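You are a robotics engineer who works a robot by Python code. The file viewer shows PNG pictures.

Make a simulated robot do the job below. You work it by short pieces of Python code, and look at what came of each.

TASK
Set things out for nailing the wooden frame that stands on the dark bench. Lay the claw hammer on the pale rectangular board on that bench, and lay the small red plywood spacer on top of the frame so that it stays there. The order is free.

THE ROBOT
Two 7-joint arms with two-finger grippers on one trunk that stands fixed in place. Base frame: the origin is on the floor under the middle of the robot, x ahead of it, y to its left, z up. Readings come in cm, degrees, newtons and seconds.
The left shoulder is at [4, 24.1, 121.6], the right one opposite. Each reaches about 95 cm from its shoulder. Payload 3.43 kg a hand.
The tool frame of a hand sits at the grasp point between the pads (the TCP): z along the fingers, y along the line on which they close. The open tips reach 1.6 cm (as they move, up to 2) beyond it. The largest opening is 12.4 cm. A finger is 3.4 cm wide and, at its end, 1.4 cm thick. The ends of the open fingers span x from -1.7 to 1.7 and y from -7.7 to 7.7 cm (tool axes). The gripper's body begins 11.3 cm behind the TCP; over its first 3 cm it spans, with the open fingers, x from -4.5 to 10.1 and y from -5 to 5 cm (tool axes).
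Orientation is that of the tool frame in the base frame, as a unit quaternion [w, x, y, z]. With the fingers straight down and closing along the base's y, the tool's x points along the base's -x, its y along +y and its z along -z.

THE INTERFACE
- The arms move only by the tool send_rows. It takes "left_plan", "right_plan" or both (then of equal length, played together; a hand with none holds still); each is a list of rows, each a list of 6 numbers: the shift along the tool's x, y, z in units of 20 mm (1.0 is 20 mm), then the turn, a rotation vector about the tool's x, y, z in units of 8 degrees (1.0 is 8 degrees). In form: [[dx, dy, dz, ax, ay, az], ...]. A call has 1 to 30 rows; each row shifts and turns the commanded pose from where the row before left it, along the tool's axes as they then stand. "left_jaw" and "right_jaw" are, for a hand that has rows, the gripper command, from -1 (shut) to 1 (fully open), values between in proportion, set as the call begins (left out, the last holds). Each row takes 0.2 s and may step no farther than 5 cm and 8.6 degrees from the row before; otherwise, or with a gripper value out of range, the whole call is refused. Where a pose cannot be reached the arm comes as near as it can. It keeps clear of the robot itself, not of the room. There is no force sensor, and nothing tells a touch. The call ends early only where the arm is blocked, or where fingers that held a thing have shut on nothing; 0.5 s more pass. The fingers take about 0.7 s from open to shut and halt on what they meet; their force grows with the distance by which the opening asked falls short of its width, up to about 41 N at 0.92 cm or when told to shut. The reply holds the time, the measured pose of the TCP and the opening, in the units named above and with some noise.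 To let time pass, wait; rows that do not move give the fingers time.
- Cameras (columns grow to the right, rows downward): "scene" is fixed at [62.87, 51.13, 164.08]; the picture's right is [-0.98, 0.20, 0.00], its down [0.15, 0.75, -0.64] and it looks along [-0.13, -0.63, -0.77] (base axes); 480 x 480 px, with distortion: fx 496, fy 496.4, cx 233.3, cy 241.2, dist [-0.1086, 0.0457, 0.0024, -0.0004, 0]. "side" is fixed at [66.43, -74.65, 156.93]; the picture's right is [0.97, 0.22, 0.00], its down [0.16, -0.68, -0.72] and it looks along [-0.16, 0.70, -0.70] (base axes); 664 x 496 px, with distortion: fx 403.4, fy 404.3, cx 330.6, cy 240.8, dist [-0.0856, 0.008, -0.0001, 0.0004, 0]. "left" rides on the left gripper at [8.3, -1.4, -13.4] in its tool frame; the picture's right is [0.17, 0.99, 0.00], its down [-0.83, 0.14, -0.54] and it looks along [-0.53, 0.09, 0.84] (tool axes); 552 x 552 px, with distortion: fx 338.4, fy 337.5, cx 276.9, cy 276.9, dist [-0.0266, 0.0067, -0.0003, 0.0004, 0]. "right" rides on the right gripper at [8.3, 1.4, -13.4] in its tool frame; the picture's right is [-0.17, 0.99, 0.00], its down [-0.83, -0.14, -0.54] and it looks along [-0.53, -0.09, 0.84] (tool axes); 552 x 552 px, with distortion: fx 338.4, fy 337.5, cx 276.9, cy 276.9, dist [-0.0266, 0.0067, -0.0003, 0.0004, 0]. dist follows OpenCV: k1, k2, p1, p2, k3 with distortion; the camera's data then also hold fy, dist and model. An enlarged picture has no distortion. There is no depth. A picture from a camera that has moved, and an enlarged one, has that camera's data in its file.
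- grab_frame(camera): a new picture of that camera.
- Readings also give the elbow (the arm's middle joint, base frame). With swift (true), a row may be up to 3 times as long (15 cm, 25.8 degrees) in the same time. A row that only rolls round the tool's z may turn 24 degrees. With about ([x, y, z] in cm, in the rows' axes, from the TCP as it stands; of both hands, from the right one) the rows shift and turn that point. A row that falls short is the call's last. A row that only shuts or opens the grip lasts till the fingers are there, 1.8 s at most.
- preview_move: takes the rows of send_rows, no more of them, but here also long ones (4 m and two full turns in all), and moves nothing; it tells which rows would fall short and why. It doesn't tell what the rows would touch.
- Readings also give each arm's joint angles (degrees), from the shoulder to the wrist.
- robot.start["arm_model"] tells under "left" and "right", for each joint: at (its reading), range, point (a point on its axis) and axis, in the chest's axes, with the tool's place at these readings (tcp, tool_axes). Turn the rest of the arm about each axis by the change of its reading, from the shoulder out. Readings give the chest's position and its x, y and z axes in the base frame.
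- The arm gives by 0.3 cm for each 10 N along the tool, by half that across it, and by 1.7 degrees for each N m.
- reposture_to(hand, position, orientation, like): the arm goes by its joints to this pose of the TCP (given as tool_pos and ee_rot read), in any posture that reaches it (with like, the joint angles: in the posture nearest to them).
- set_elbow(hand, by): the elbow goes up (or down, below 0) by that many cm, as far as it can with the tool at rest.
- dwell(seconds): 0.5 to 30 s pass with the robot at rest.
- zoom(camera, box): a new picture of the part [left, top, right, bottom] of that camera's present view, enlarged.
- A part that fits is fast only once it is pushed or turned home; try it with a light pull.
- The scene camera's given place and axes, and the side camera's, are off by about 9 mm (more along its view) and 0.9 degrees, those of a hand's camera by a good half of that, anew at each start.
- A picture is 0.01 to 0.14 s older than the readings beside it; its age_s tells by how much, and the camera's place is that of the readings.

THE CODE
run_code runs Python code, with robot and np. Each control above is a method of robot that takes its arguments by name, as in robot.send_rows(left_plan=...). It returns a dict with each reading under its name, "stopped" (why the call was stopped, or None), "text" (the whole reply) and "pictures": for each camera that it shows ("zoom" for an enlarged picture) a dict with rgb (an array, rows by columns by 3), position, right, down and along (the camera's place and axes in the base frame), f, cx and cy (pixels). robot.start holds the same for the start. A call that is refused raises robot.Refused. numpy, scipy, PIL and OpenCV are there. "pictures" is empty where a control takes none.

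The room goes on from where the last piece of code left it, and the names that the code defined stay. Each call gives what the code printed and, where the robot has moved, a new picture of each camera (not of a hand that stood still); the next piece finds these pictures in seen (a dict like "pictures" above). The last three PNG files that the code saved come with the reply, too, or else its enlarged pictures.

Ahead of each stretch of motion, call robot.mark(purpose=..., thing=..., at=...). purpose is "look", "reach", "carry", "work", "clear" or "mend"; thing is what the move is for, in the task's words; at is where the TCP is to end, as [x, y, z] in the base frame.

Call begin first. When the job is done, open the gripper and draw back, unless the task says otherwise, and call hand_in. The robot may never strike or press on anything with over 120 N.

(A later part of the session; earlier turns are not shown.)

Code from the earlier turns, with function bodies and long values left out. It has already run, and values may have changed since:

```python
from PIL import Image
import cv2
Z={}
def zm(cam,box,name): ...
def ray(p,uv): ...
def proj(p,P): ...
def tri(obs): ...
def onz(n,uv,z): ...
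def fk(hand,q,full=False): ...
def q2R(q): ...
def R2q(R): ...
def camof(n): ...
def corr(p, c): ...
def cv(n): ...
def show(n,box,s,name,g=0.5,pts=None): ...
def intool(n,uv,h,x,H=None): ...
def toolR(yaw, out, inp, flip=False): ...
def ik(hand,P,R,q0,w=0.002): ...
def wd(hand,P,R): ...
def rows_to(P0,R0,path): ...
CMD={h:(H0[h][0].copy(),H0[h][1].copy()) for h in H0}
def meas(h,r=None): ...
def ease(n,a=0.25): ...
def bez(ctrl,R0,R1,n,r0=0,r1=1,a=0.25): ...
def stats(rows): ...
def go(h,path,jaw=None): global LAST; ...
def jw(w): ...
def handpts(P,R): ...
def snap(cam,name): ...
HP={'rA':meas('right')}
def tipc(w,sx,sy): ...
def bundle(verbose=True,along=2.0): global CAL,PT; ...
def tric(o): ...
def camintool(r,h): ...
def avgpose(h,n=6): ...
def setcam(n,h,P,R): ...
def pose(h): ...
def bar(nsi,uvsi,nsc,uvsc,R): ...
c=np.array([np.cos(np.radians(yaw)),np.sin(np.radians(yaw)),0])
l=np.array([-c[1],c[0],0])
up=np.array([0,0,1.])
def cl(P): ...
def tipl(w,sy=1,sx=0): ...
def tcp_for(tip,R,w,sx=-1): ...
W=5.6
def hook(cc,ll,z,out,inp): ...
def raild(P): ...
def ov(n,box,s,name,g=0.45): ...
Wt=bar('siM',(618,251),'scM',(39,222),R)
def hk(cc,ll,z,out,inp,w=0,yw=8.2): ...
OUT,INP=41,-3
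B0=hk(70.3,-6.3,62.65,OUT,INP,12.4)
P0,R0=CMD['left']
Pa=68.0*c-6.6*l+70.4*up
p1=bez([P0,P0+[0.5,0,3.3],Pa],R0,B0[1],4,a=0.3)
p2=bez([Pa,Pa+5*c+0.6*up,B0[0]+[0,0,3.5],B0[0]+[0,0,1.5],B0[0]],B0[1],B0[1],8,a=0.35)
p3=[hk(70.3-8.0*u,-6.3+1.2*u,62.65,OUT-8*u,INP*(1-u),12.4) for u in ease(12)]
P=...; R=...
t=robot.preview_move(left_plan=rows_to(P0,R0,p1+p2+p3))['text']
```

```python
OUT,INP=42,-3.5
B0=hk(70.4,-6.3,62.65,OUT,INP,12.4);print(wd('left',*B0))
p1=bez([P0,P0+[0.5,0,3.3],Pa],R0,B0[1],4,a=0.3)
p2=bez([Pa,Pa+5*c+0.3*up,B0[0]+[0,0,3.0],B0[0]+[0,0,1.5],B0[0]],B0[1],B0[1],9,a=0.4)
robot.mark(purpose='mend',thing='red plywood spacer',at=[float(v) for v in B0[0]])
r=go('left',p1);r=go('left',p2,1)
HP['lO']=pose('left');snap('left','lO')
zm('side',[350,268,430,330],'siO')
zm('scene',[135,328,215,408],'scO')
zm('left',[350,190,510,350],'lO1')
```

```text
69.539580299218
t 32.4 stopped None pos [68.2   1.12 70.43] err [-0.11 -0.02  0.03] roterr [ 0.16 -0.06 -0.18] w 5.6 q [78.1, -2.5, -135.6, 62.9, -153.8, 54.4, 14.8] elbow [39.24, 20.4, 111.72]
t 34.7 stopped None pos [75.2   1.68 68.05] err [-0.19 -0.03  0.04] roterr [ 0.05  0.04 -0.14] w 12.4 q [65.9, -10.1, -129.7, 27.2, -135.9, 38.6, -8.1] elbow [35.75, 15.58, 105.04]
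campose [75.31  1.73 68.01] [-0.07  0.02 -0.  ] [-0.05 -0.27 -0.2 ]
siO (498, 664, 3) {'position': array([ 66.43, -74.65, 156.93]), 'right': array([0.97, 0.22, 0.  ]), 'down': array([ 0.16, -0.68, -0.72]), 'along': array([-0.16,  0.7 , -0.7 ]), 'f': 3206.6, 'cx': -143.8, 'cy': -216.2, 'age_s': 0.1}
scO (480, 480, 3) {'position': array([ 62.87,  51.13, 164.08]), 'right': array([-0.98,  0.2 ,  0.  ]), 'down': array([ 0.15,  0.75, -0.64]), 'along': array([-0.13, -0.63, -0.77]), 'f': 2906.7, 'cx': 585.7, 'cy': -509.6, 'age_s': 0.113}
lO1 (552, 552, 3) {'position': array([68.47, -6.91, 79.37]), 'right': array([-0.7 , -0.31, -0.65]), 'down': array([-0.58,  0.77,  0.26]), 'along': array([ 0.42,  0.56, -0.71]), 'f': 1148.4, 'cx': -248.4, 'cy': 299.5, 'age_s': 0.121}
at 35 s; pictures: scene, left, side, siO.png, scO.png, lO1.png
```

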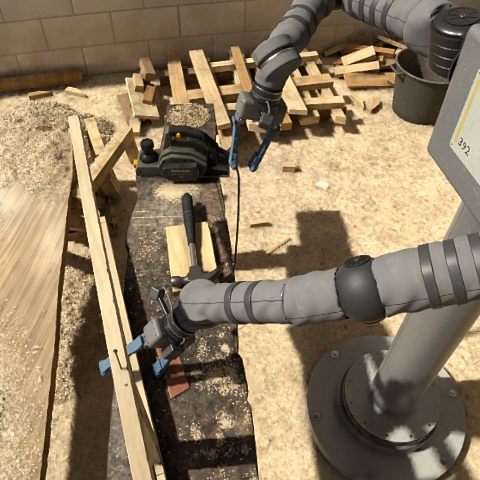

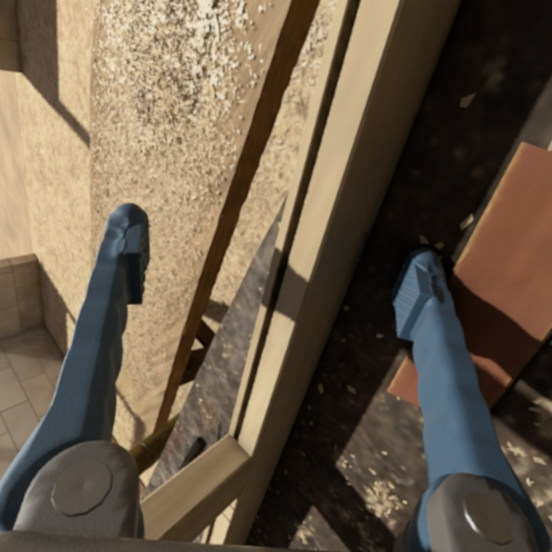

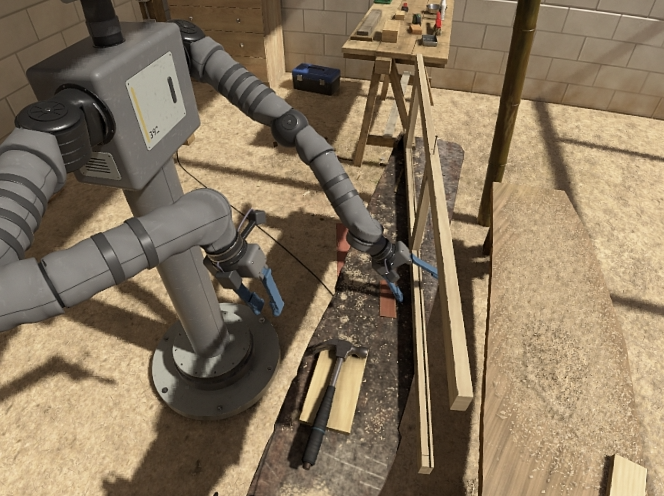

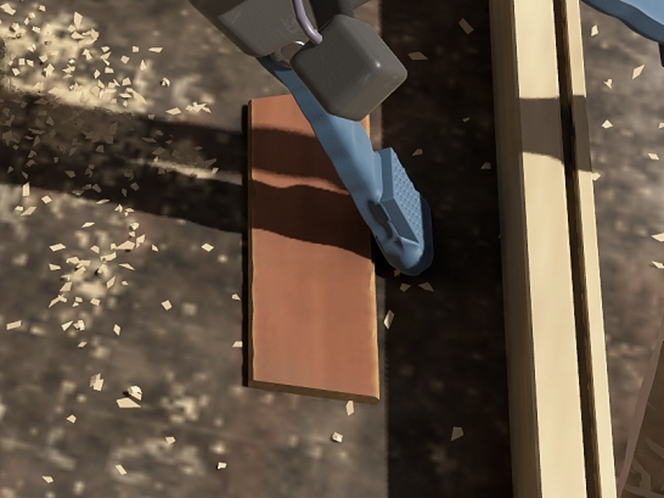

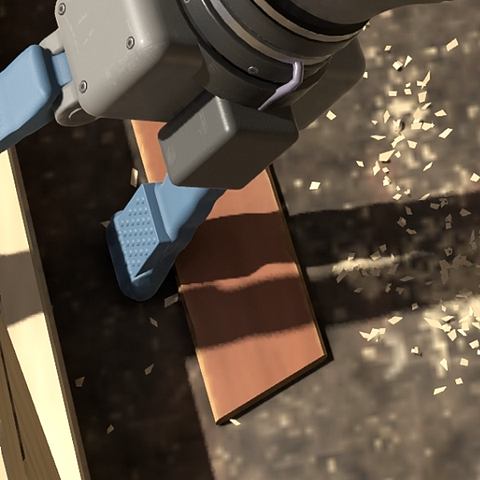

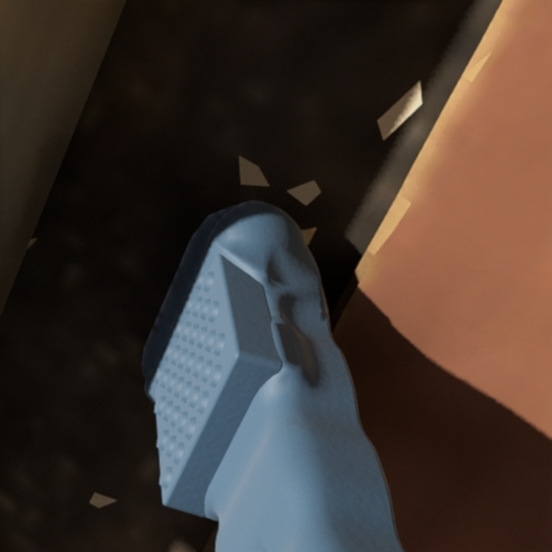

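```python
P,R=HP['lO']
Wt=bar('siO',(413,256),'scO',(139,282),R);print(cl(Wt),R.T@(Wt-P),cl(CMD['left'][0]+CMD['left'][1]@tipl(12.4)))
ov('siO',[330,160,490,300],5,'a');ov('scO',[80,180,240,320],5,'b')
```

```text
[70.43 -7.18 62.45] [-0.1   7.15  1.03] [70.43 -7.3  62.71]
at 35 s; pictures: a.png, b.png
```

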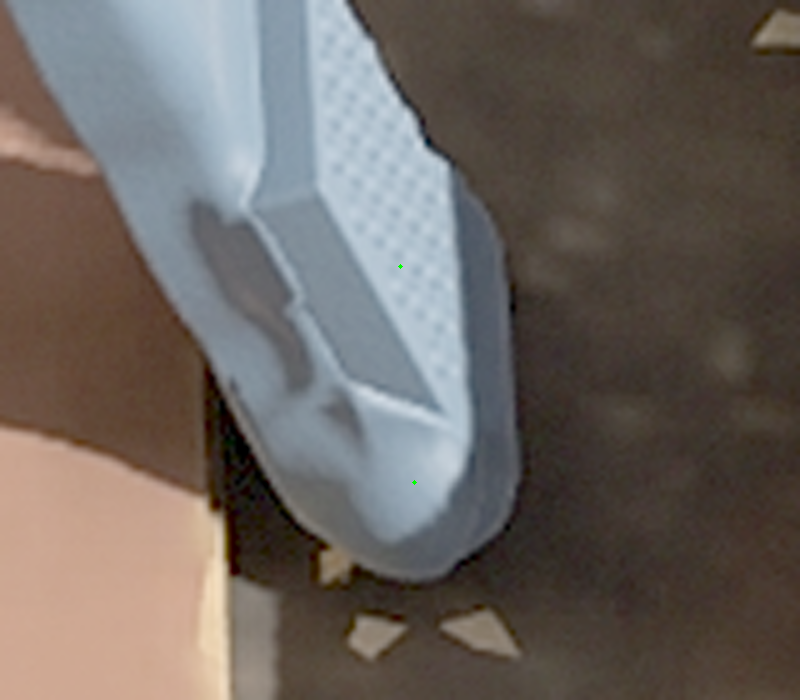

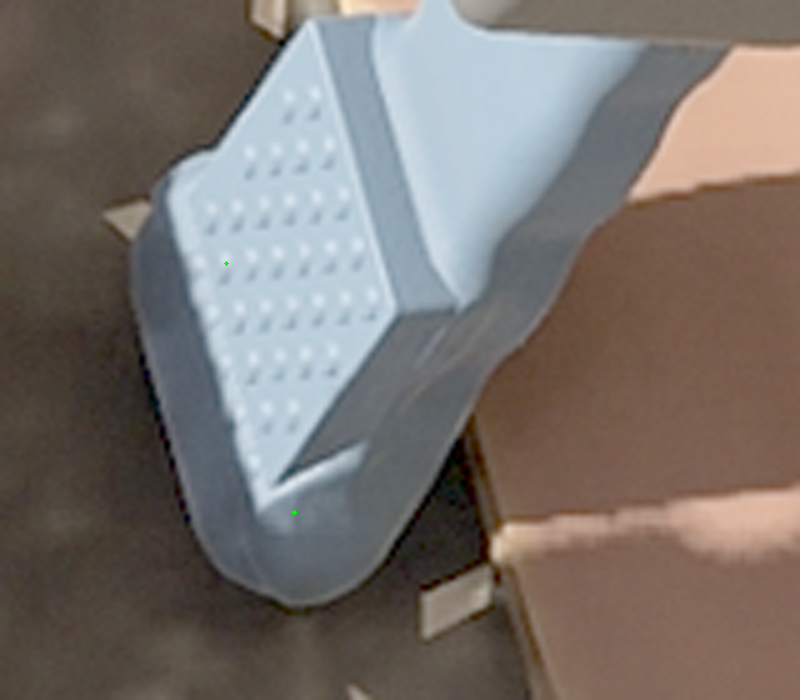

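```python
p3=[hk(70.4-8.1*u,-6.3+0.9*u,62.66+0.06*u,OUT-10*u,INP*(1-min(1,2*u)),12.4) for u in ease(13)]
robot.mark(purpose='work',thing='red plywood spacer',at=[float(v) for v in p3[-1][0]])
r=go('left',p3)
HP['lP']=pose('left');snap('left','lP')
zm('side',[315,265,395,327],'siP')
zm('scene',[165,325,245,405],'scP')
```

```text
t 37.8 stopped None pos [68.04  1.58 67.11] err [-0.08  0.09 -0.03] roterr [ 0.14 -0.26  0.19] w 12.37 q [72.5, -3.6, -128.9, 50.0, -136.3, 51.2, -8.7] elbow [38.01, 19.34, 108.92]
campose [68.16  1.4  67.05] [ 0.04 -0.08 -0.09] [-0.12 -0.27 -0.09]
siP (498, 664, 3) {'position': array([ 66.43, -74.65, 156.93]), 'right': array([0.97, 0.22, 0.  ]), 'down': array([ 0.16, -0.68, -0.72]), 'along': array([-0.16,  0.7 , -0.7 ]), 'f': 3220.7, 'cx': 136.1, 'cy': -193.0, 'age_s': 0.12}
scP (480, 480, 3) {'position': array([ 62.87,  51.13, 164.08]), 'right': array([-0.98,  0.2 ,  0.  ]), 'down': array([ 0.15,  0.75, -0.64]), 'along': array([-0.13, -0.63, -0.77]), 'f': 2919.1, 'cx': 408.4, 'cy': -493.9, 'age_s': 0.133}
at 38 s; pictures: scene, left, side, siP.png, scP.png
```

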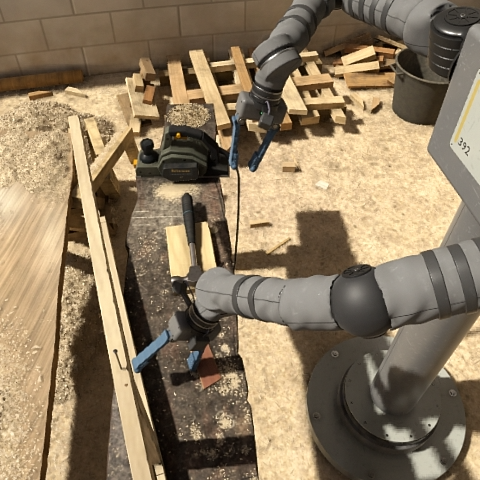

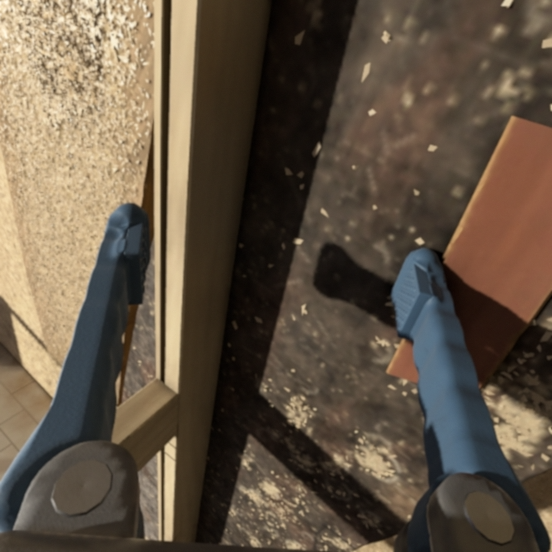

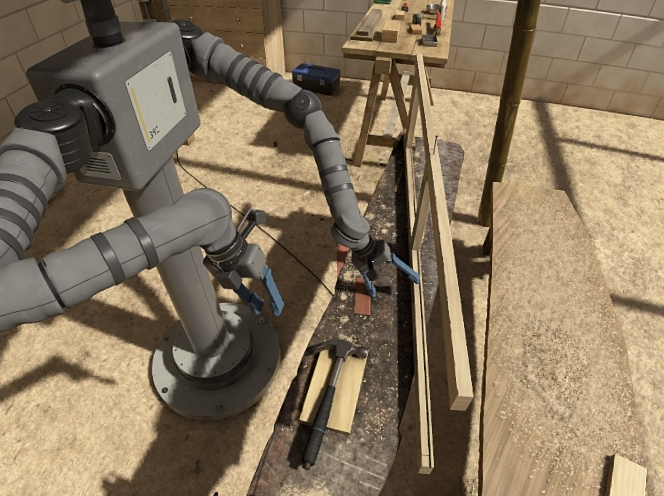

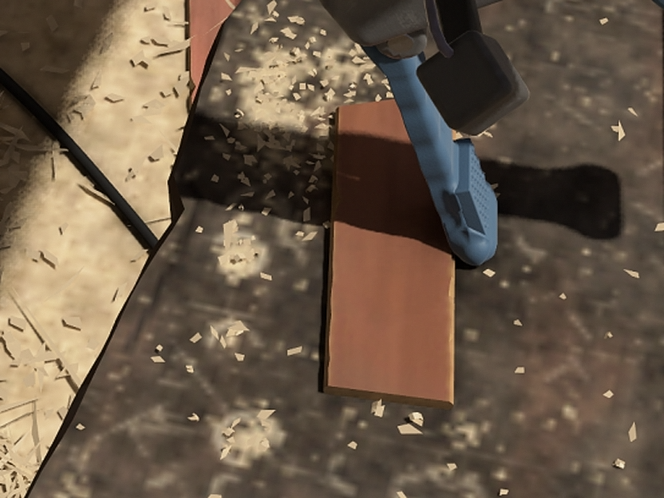

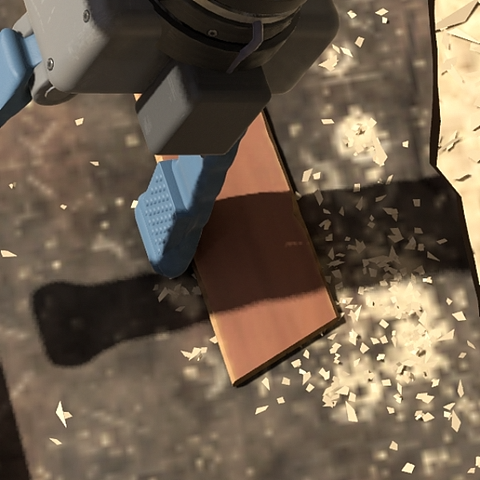

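```python
zt=62.27
A_=[onz(cv('siP'),(452,402),zt),onz(cv('lP'),(513,116),zt)]
B_=[onz(cv('siP'),(327,386),zt)]
C_=[onz(cv('siP'),(338,107),zt),onz(cv('scP'),(337,315),zt)]
D_=[onz(cv('scP'),(233,383),zt),onz(cv('lP'),(387,372),zt)]
for x in(A_,B_,C_,D_):print(np.array(x))
A_,B_,C_,D_=[np.mean(x,axis=0) for x in(A_,B_,C_,D_)]
SC=(A_+B_+C_+D_)/4;d=(D_-A_)+(C_-B_);ys=np.degrees(np.arctan2(-d[0],d[1]));print(SC,cl(SC),ys)
Rg=toolR(ys,0,0,True);G=np.array([SC[0],SC[1],63.85]);print(wd('left',G,Rg))
P0,R0=CMD['left']
HV=G+[0,0,1.2]
path=bez([P0,P0+[0.5,0,3.5],G+[0,0,6.0],G+[0,0,3.5],HV],R0,Rg,11,0.05,0.85,a=0.3)
for P,R in path:
    print(cl(P),[cl(P+R@tipl(w,sy))[[0,2]] for w in(12.4,6.4) for sy in(1,-1)])
print(stats(rows_to(P0,R0,path)),robot.preview_move(left_plan=rows_to(P0,R0,path+[(G-[0,0,.2],Rg)]))['text'])
```

```text
[[63.13 -7.22 62.27]
 [63.04 -7.22 62.27]]
[[58.7  -7.53 62.27]]
[[56.79  5.27 62.27]
 [56.73  5.26 62.27]]
[[61.02  7.11 62.27]
 [61.    6.99 62.27]]
[59.89 -0.61 62.27] [59.44 -7.38 62.27] 8.439581508793285
69.55810133622525
[67.87 -6.24 67.38] [array([62.35, 62.96]), array([74.27, 70.41]), array([65.17, 64.1 ]), array([72.  , 68.38])]
[67.71 -6.29 68.07] [array([62.1 , 63.76]), array([74.16, 70.97]), array([64.94, 64.85]), array([71.85, 68.98])]
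[66.84 -6.42 68.85] [array([60.95, 64.94]), array([73.48, 71.31]), array([63.86, 65.83]), array([71.04, 69.48])]
[65.35 -6.63 69.27] [array([59.12, 65.91]), array([72.17, 71.12]), array([62.1 , 66.53]), array([69.58, 69.52])]
[63.78 -6.84 69.28] [array([57.28, 66.49]), array([70.75, 70.51]), array([60.31, 66.85]), array([68.03, 69.15])]
[62.25 -7.03 68.97] [array([55.53, 66.78]), array([69.3 , 69.56]), array([58.57, 66.86]), array([66.47, 68.46])]
[60.84 -7.21 68.3 ] [array([53.95, 66.72]), array([67.92, 68.25]), array([56.99, 66.53]), array([64.99, 67.4 ])]
[59.8  -7.34 67.15] [array([52.79, 66.2 ]), array([66.84, 66.46]), array([55.8 , 65.73]), array([63.85, 65.88])]
[59.47 -7.38 66.  ] [array([52.45, 65.19]), array([66.5 , 65.19]), array([55.44, 64.66]), array([63.5 , 64.66])]
[59.44 -7.38 65.29] [array([52.41, 64.47]), array([66.46, 64.47]), array([55.41, 63.95]), array([63.46, 63.95])]
[59.44 -7.38 65.05] [array([52.41, 64.23]), array([66.46, 64.23]), array([55.41, 63.71]), array([63.46, 63.71])]
(np.float64(1.5747965556708665), np.float64(5.176611876265941)) every row is in reach
at 38 s; pictures: scene, side
```

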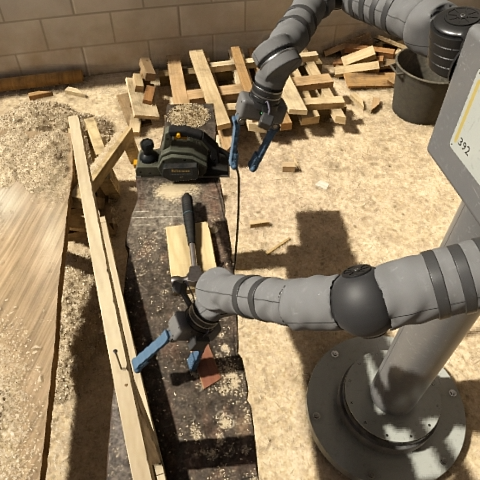

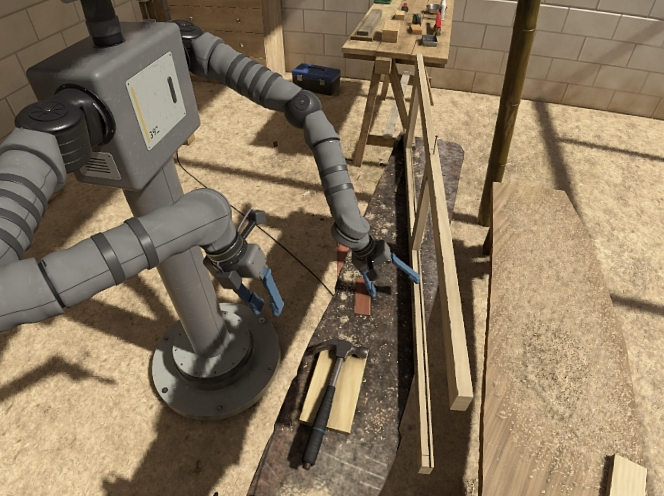

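```python
G=np.array([SC[0],SC[1],63.92])-0.3*Rg[:,0]+0.1*c
path=bez([P0,P0+[1.0,0,3.5],G+[0,0,6.0],G+[0,0,3.5],G],R0,Rg,13,0.05,0.8,a=0.35)
robot.mark(purpose='reach',thing='red plywood spacer',at=[float(v) for v in G])
r=go('left',path,jw(6.0))
HP['lQ']=pose('left');snap('left','lQ')
zm('side',[315,265,395,327],'siQ')
zm('scene',[165,325,245,405],'scQ')
zm('left',[160,140,400,380],'lQ1')
```

```text
t 41.0 stopped None pos [59.95 -0.42 64.03] err [ 0.01 -0.12  0.11] roterr [ 0.17 -0.15 -0.25] w 6.03 q [65.8, -9.1, -117.2, 27.6, -100.2, 68.4, -60.4] elbow [36.28, 15.55, 105.76]
campose [59.97 -0.42 63.91] [ 0.03 -0.12 -0.01] [-0.12 -0.41 -0.22]
siQ (498, 664, 3) {'position': array([ 66.43, -74.65, 156.93]), 'right': array([0.97, 0.22, 0.  ]), 'down': array([ 0.16, -0.68, -0.72]), 'along': array([-0.16,  0.7 , -0.7 ]), 'f': 3220.7, 'cx': 136.1, 'cy': -193.0, 'age_s': 0.105}
scQ (480, 480, 3) {'position': array([ 62.87,  51.13, 164.08]), 'right': array([-0.98,  0.2 ,  0.  ]), 'down': array([ 0.15,  0.75, -0.64]), 'along': array([-0.13, -0.63, -0.77]), 'f': 2919.1, 'cx': 408.4, 'cy': -493.9, 'age_s': 0.118}
lQ1 (552, 552, 3) {'position': array([62.45, -8.41, 77.34]), 'right': array([-0.95, -0.3 , -0.  ]), 'down': array([-0.26,  0.8 ,  0.54]), 'along': array([-0.16,  0.52, -0.84]), 'f': 771.2, 'cx': 268.9, 'cy': 315.0, 'age_s': 0.126}
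at 41 s; pictures: scene, left, side, siQ.png, scQ.png, lQ1.png
```

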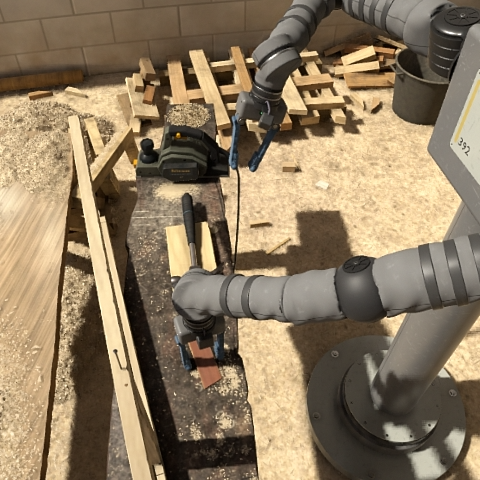

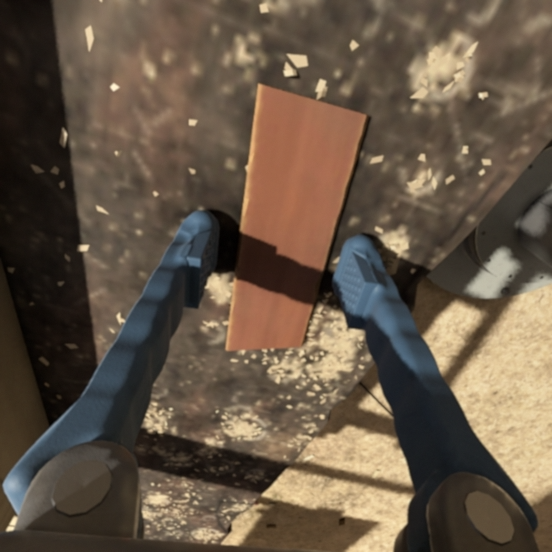

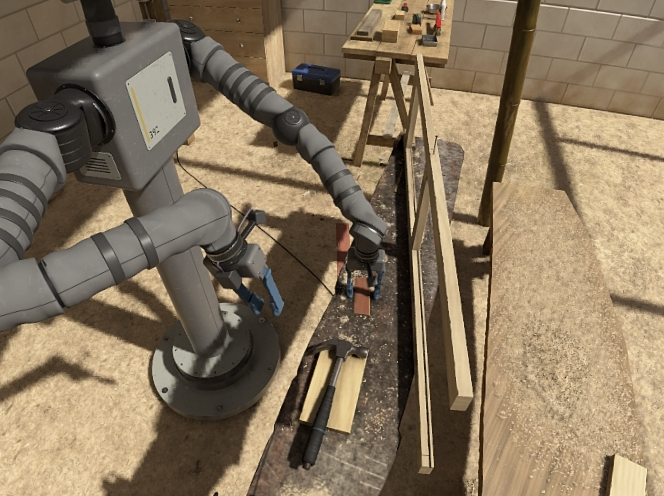

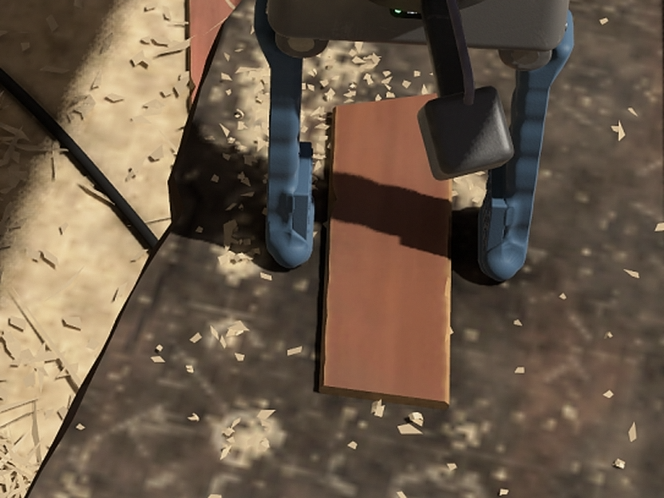

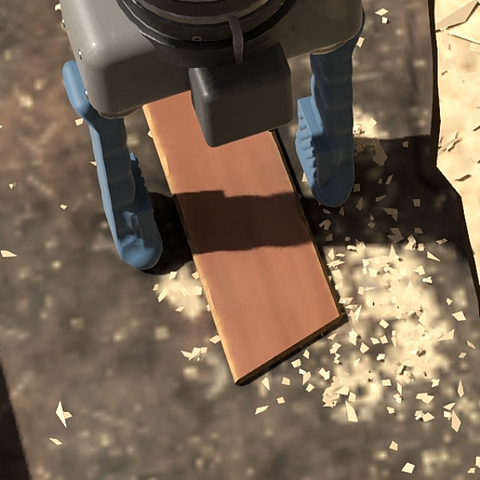

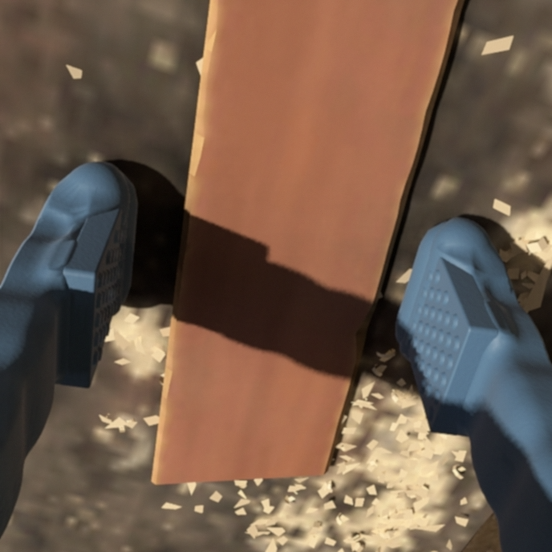

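```python
P,R=HP['lQ']
for a,b in[((291,249),(333,190)),((502,262),(142,251))]:
    Wt=bar('siQ',a,'scQ',b,R);print(cl(Wt),R.T@(Wt-P))
show('siQ',[240,170,560,310],3,'a',0.6);show('scQ',[90,130,390,300],3,'b',0.6)
```

```text
[55.67 -7.19 62.33] [-0.14  3.88  1.55]
[63.39 -7.   62.41] [-0.1  -3.84  1.52]
at 41 s; pictures: a.png, b.png
```

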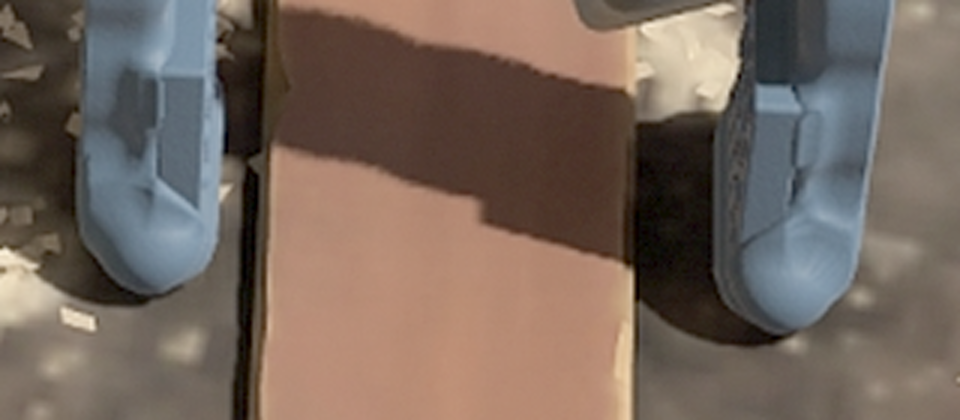

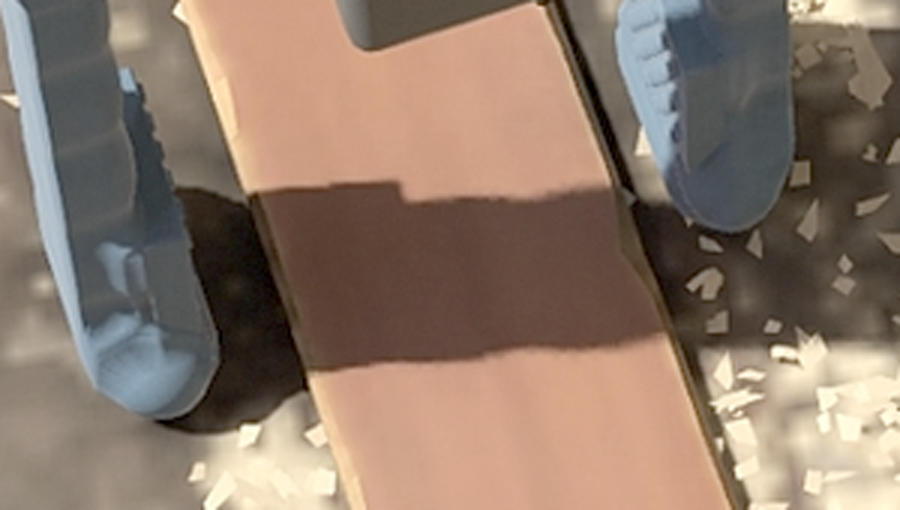

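```python
Rg2=toolR(ys+0.2,-0.3,0,True);G2=G+[0,0,-0.13]-0.17*c
r=go('left',[(G2,Rg2)])
pose('left')
r=go('left',[(G2,Rg2)],jw(4.05))
HP['lR']=pose('left');snap('left','lR')
zm('side',[315,265,395,327],'siR')
zm('scene',[165,325,245,405],'scR')
zm('left',[160,140,400,380],'lR1')
```

```text
t 41.4 stopped None pos [59.93 -0.4  64.02] err [ 0.15 -0.08  0.23] roterr [ 0.13 -0.37 -0.04] w 6.03 q [65.8, -9.0, -117.2, 27.7, -100.2, 68.4, -60.1] elbow [36.28, 15.55, 105.76]
campose [60.02 -0.47 63.85] [ 0.24 -0.15  0.06] [-0.04 -0.53 -0.11]
t 42.4 stopped None pos [59.88 -0.45 64.37] err [ 0.1  -0.13  0.58] roterr [ 0.16 -0.69 -0.04] w 4.09 q [66.4, -8.4, -117.4, 29.7, -100.7, 68.1, -58.4] elbow [36.36, 15.88, 105.81]
campose [59.86 -0.57 64.14] [ 0.08 -0.25  0.35] [-0.   -0.99  0.03]
siR (498, 664, 3) {'position': array([ 66.43, -74.65, 156.93]), 'right': array([0.97, 0.22, 0.  ]), 'down': array([ 0.16, -0.68, -0.72]), 'along': array([-0.16,  0.7 , -0.7 ]), 'f': 3220.7, 'cx': 136.1, 'cy': -193.0, 'age_s': 0.116}
scR (480, 480, 3) {'position': array([ 62.87,  51.13, 164.08]), 'right': array([-0.98,  0.2 ,  0.  ]), 'down': array([ 0.15,  0.75, -0.64]), 'along': array([-0.13, -0.63, -0.77]), 'f': 2919.1, 'cx': 408.4, 'cy': -493.9, 'age_s': 0.129}
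lR1 (552, 552, 3) {'position': array([62.33, -8.55, 77.58]), 'right': array([-0.95, -0.31, -0.01]), 'down': array([-0.27,  0.8 ,  0.54]), 'along': array([-0.16,  0.51, -0.84]), 'f': 771.2, 'cx': 268.9, 'cy': 315.0, 'age_s': 0.103}
at 42 s; pictures: scene, left, side, siR.png, scR.png, lR1.png
```

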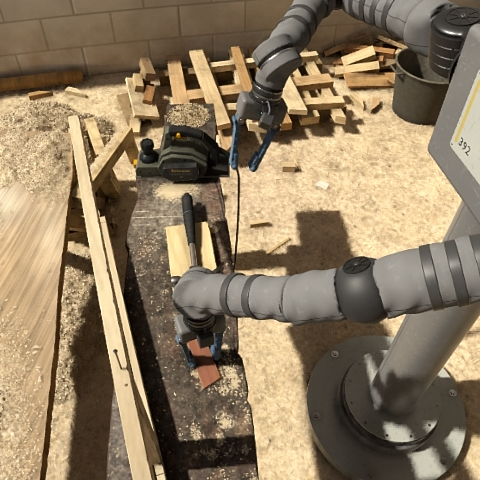

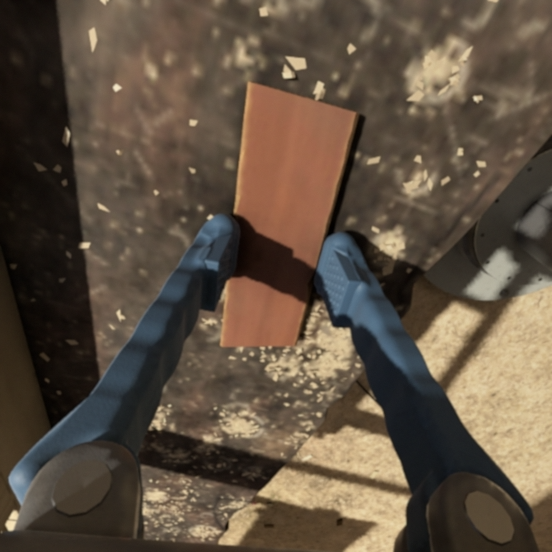

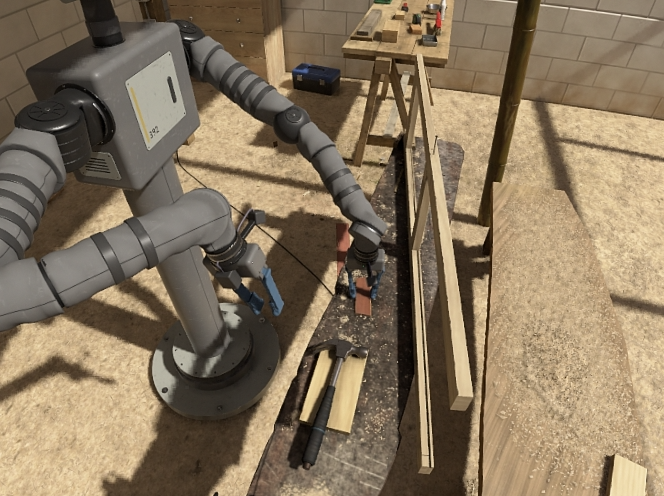

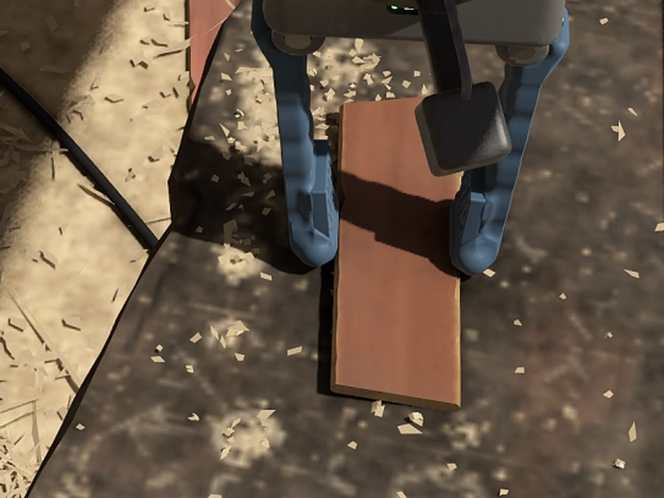

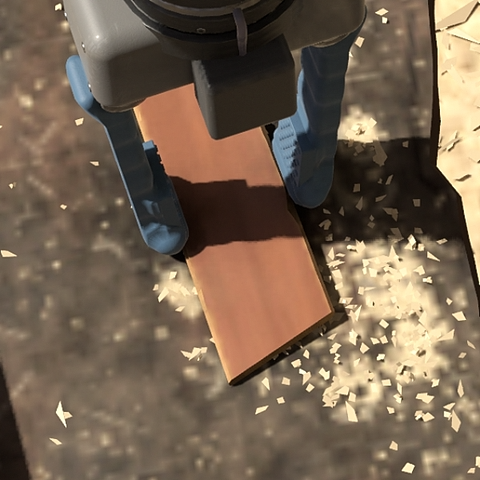

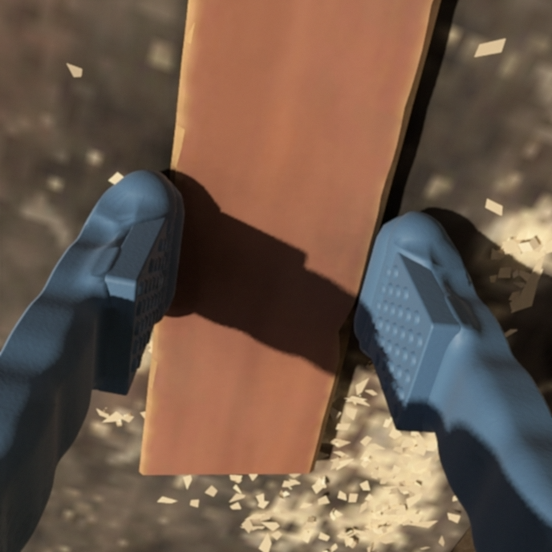

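```python
P,R=HP['lR']
for a,b in[((314,249),(311,191)),((473,257),(167,235))]:
    Wt=bar('siR',a,'scR',b,R);print('tip',cl(Wt),R.T@(Wt-P))
for nm,o in [('A',dict(siR=(458,405),lR=(249,83))),('B',dict(siR=(333,385),lR=(355,112))),('C',dict(siR=(345,101),lR1=(311,472),scR=(331,311))),('D',dict(lR1=(142,473),scR=(229,382))),
   ('A0',dict(siQ=(447,402),lQ=(259,84))),('B0',dict(siQ=(323,386),lQ=(365,114))),('C0',dict(siQ=(336,107),lQ1=(325,474),scQ=(339,313))),('D0',dict(lQ1=(154,483),scQ=(236,381)))]:
    X,e=tric(o);print(nm,cl(X),R.T@(X-P),e)
show('siR',[260,170,520,300],4,'a',0.55);show('scR',[120,130,370,290],4,'b',0.55);show('siR',[300,350,490,430],5,'c',0.55)
```

```text
tip [56.52 -7.29 62.58] [-0.16  2.9   1.53]
tip [62.32 -7.16 62.77] [-0.07 -2.9   1.41]
A [ 62.04 -14.37  62.18] [ 7.12 -2.34  2.01] [0.08, 0.08]
B [ 57.65 -14.26  62.56] [6.84 2.04 1.57] [0.03, 0.03]
C [57.16 -1.28 62.63] [-6.14  2.04  1.47] [0.14, 0.16, 0.03]
D [61.47  0.03 62.14] [-7.29 -2.32  2.01] [0.08, 0.08]
A0 [ 61.68 -14.32  62.24] [ 7.06 -1.98  1.94] [0.05, 0.05]
B0 [ 57.29 -14.12  62.27] [6.69 2.39 1.86] [0.04, 0.04]
C0 [56.88 -1.23 62.34] [-6.2   2.31  1.76] [0.07, 0.06, 0.01]
D0 [61.25  0.11 62.23] [-7.38 -2.1   1.92] [0.04, 0.04]
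at 42 s; pictures: a.png, b.png, c.png
```

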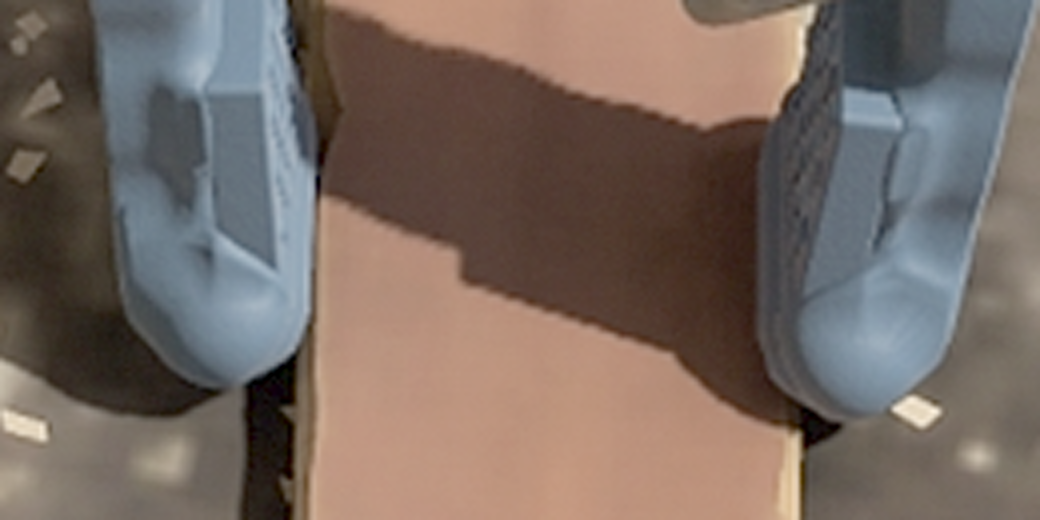

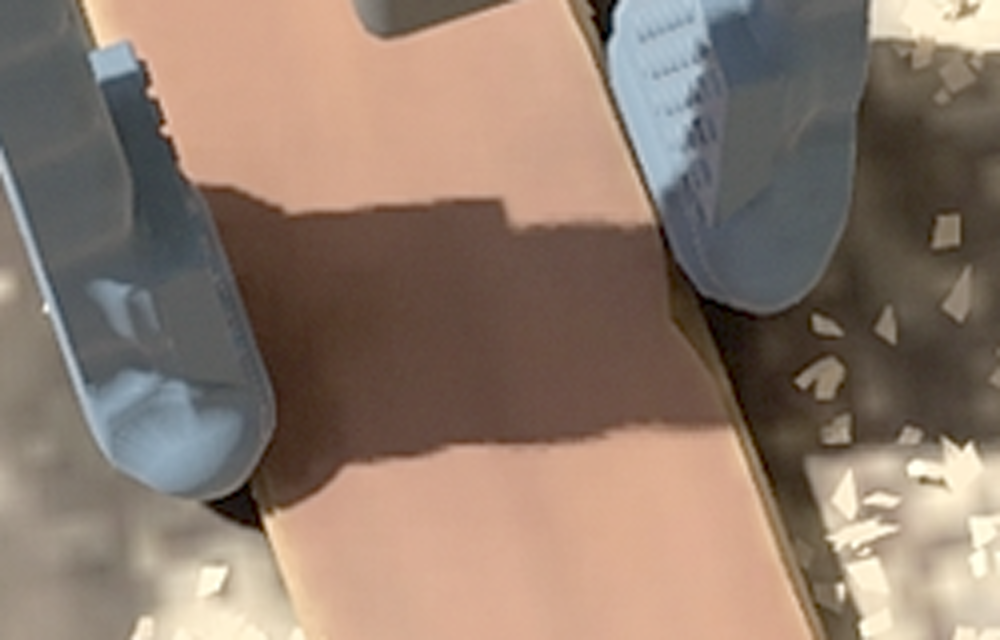

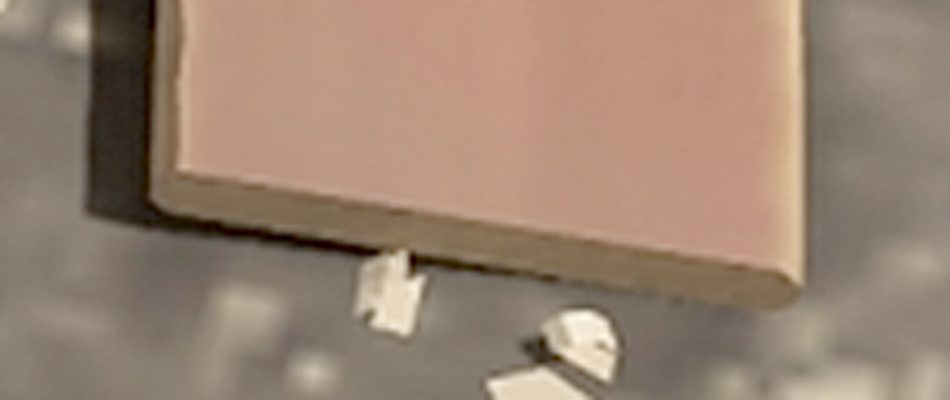

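```python
zm('scene',[190,290,300,480],'scS')
zm('side',[290,215,400,365],'siS')
def ortho(n,x0,x1,y0,y1,z,s=20,g=0.7):
    p=cv(n);xs=np.arange(x0,x1,1/s);ys_=np.arange(y1,y0,-1/s);X,Y=np.meshgrid(xs,ys_)
    D=np.stack([X,Y,np.full_like(X,z)],-1)-p['position']
    u=p['cx']+p['f']*(D@p['right'])/(D@p['along']);v=p['cy']+p['f']*(D@p['down'])/(D@p['along'])
    im=cv2.remap(Z[n]['rgb'],u.astype(np.float32),v.astype(np.float32),cv2.INTER_CUBIC)
    im=(255*(im/255.)**g).astype(np.uint8)
    for x in range(int(np.ceil(x0/5)*5),int(x1),5):
        cv2.line(im,(int((x-x0)*s),0),(int((x-x0)*s),im.shape[0]),(0,255,255),1);cv2.putText(im,str(x),(int((x-x0)*s)+2,12),0,.45,(0,0,255),1)
    for y in range(int(np.ceil(y0/5)*5),int(y1),5):
        cv2.line(im,(0,int((y1-y)*s)),(im.shape[1],int((y1-y)*s)),(0,255,255),1);cv2.putText(im,str(y),(2,int((y1-y)*s)-2),0,.45,(0,0,255),1)
    return im
Image.fromarray(np.hstack([ortho('scS',44,66,-18,24,61.75),ortho('siS',44,66,-18,24,61.75)])).save('a.png')
```

```text
scS (480, 480, 3) {'position': array([ 62.87,  51.13, 164.08]), 'right': array([-0.98,  0.2 ,  0.  ]), 'down': array([ 0.15,  0.75, -0.64]), 'along': array([-0.13, -0.63, -0.77]), 'f': 1220.1, 'cx': 210.4, 'cy': -120.0, 'age_s': 0.129}
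siS (498, 664, 3) {'position': array([ 66.43, -74.65, 156.93]), 'right': array([0.97, 0.22, 0.  ]), 'down': array([ 0.16, -0.68, -0.72]), 'along': array([-0.16,  0.7 , -0.7 ]), 'f': 1330.2, 'cx': 283.9, 'cy': 85.1, 'age_s': 0.116}
at 42 s; pictures: scS.png, siS.png, a.png
```

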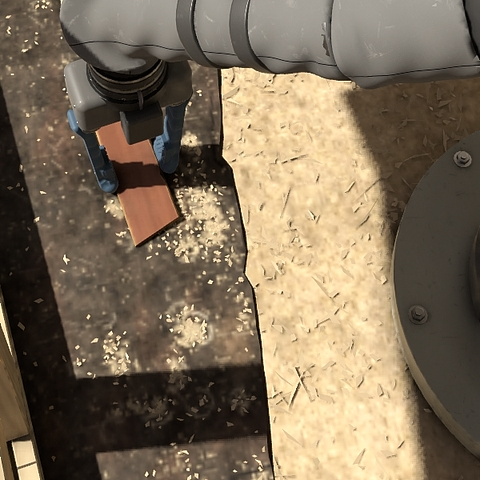

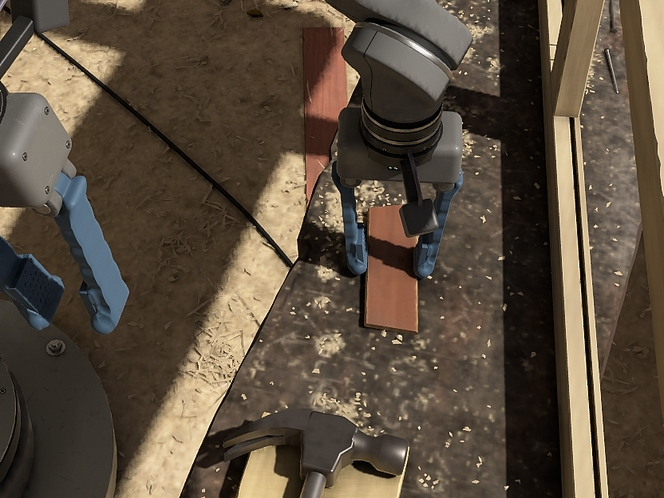

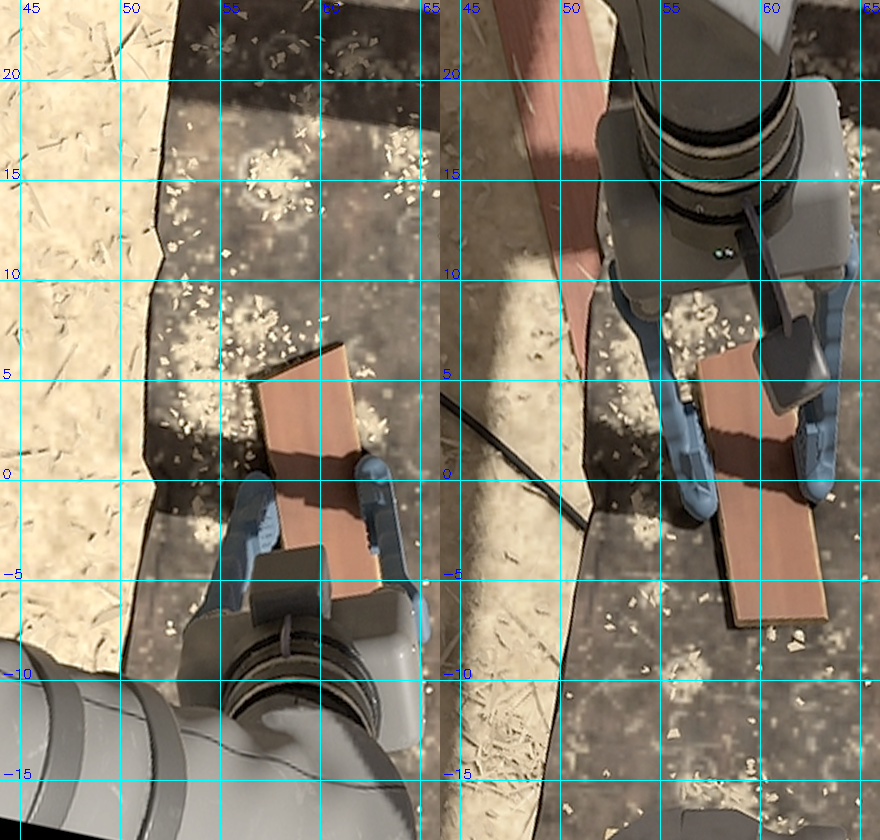

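```python
N=400;t=(np.arange(N)+.5)/N
def sm(x): x=np.clip(x,0,1);return x*x*(3-2*x)
th=8.6+(88-8.6)*sm((t-.2)/.8)
v=np.gradient(sm(t/.62))
dxy=-np.stack([np.cos(np.radians(th)),np.sin(np.radians(th))],1)*v[:,None]
G3=np.array([60.05,-0.35,63.96])
dxy*=(53.75-G3[0])/dxy[:,0].sum();XY=G3[:2]+np.cumsum(dxy,0)
idx=(np.arange(1,21)*N//20)-1
slide=[(np.array([*XY[i],63.96]),toolR(th[i],-0.5*np.cos(np.radians(th[i])),0,True)) for i in idx]
print(np.array([[*XY[i],th[i]] for i in idx]))
Re=toolR(84,0,0,True);E=np.array([48.6,-2,62.8])
Rt=toolR(6.6,0,0,True)
print(stats(rows_to(G3,Rg2,slide)),robot.preview_move(left_plan=rows_to(*CMD['left'],[(G3,Rg2)]+slide+[(E+[0,0,1.5],Re),(E,Re),(E+[0,3,15],Re),(np.array([54,25,104.]),toolR(30,0,0,True)),(np.array([71,36,108.]),Rt),(np.array([71,36,101.5]),Rt)]))['text'])
robot.mark(purpose='mend',thing='red plywood spacer',at=[float(v) for v in G3])
r=go('left',[(G3,Rg2)],jw(4.75))
HP['lT']=pose('left');snap('left','lT')
zm('side',[315,265,395,327],'siT')
zm('scene',[165,325,245,405],'scT')
zm('left',[160,140,400,380],'lT1')
```

```text
[[59.93 -0.37  8.6 ]
 [59.59 -0.42  8.6 ]
 [59.07 -0.5   8.6 ]
 [58.43 -0.6   8.6 ]
 [57.69 -0.71  9.45]
 [56.91 -0.86 11.93]
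 [56.12 -1.05 15.81]
 [55.39 -1.29 20.87]
 [54.75 -1.58 26.86]
 [54.25 -1.87 33.55]
 [53.92 -2.12 40.71]
 [53.76 -2.27 48.11]
 [53.75 -2.28 55.52]
 [53.75 -2.28 62.7 ]
 [53.75 -2.28 69.42]
 [53.75 -2.28 75.45]
 [53.75 -2.28 80.56]
 [53.75 -2.28 84.51]
 [53.75 -2.28 87.06]
 [53.75 -2.28 88.  ]]
(np.float64(0.8060805027004279), np.float64(7.4079892862395225)) every row is in reach
t 43.4 stopped None pos [60.17 -0.28 63.88] err [ 0.12  0.07 -0.08] roterr [-0.13 -0.15 -0.04] w 4.76 q [65.3, -9.7, -116.8, 25.8, -99.7, 68.7, -61.6] elbow [35.57, 15.37, 105.42]
campose [60.07 -0.48 64.02] [ 0.02 -0.13  0.06] [-0.24 -0.5  -0.02]
siT (498, 664, 3) {'position': array([ 66.43, -74.65, 156.93]), 'right': array([0.97, 0.22, 0.  ]), 'down': array([ 0.16, -0.68, -0.72]), 'along': array([-0.16,  0.7 , -0.7 ]), 'f': 3220.7, 'cx': 136.1, 'cy': -193.0, 'age_s': 0.111}
scT (480, 480, 3) {'position': array([ 62.87,  51.13, 164.08]), 'right': array([-0.98,  0.2 ,  0.  ]), 'down': array([ 0.15,  0.75, -0.64]), 'along': array([-0.13, -0.63, -0.77]), 'f': 2919.1, 'cx': 408.4, 'cy': -493.9, 'age_s': 0.124}
lT1 (552, 552, 3) {'position': array([62.65, -8.41, 77.47]), 'right': array([-0.95, -0.31, -0.  ]), 'down': array([-0.26,  0.8 ,  0.54]), 'along': array([-0.17,  0.51, -0.84]), 'f': 771.2, 'cx': 268.9, 'cy': 315.0, 'age_s': 0.099}
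at 43 s; pictures: scene, left, side, siT.png, scT.png, lT1.png
```

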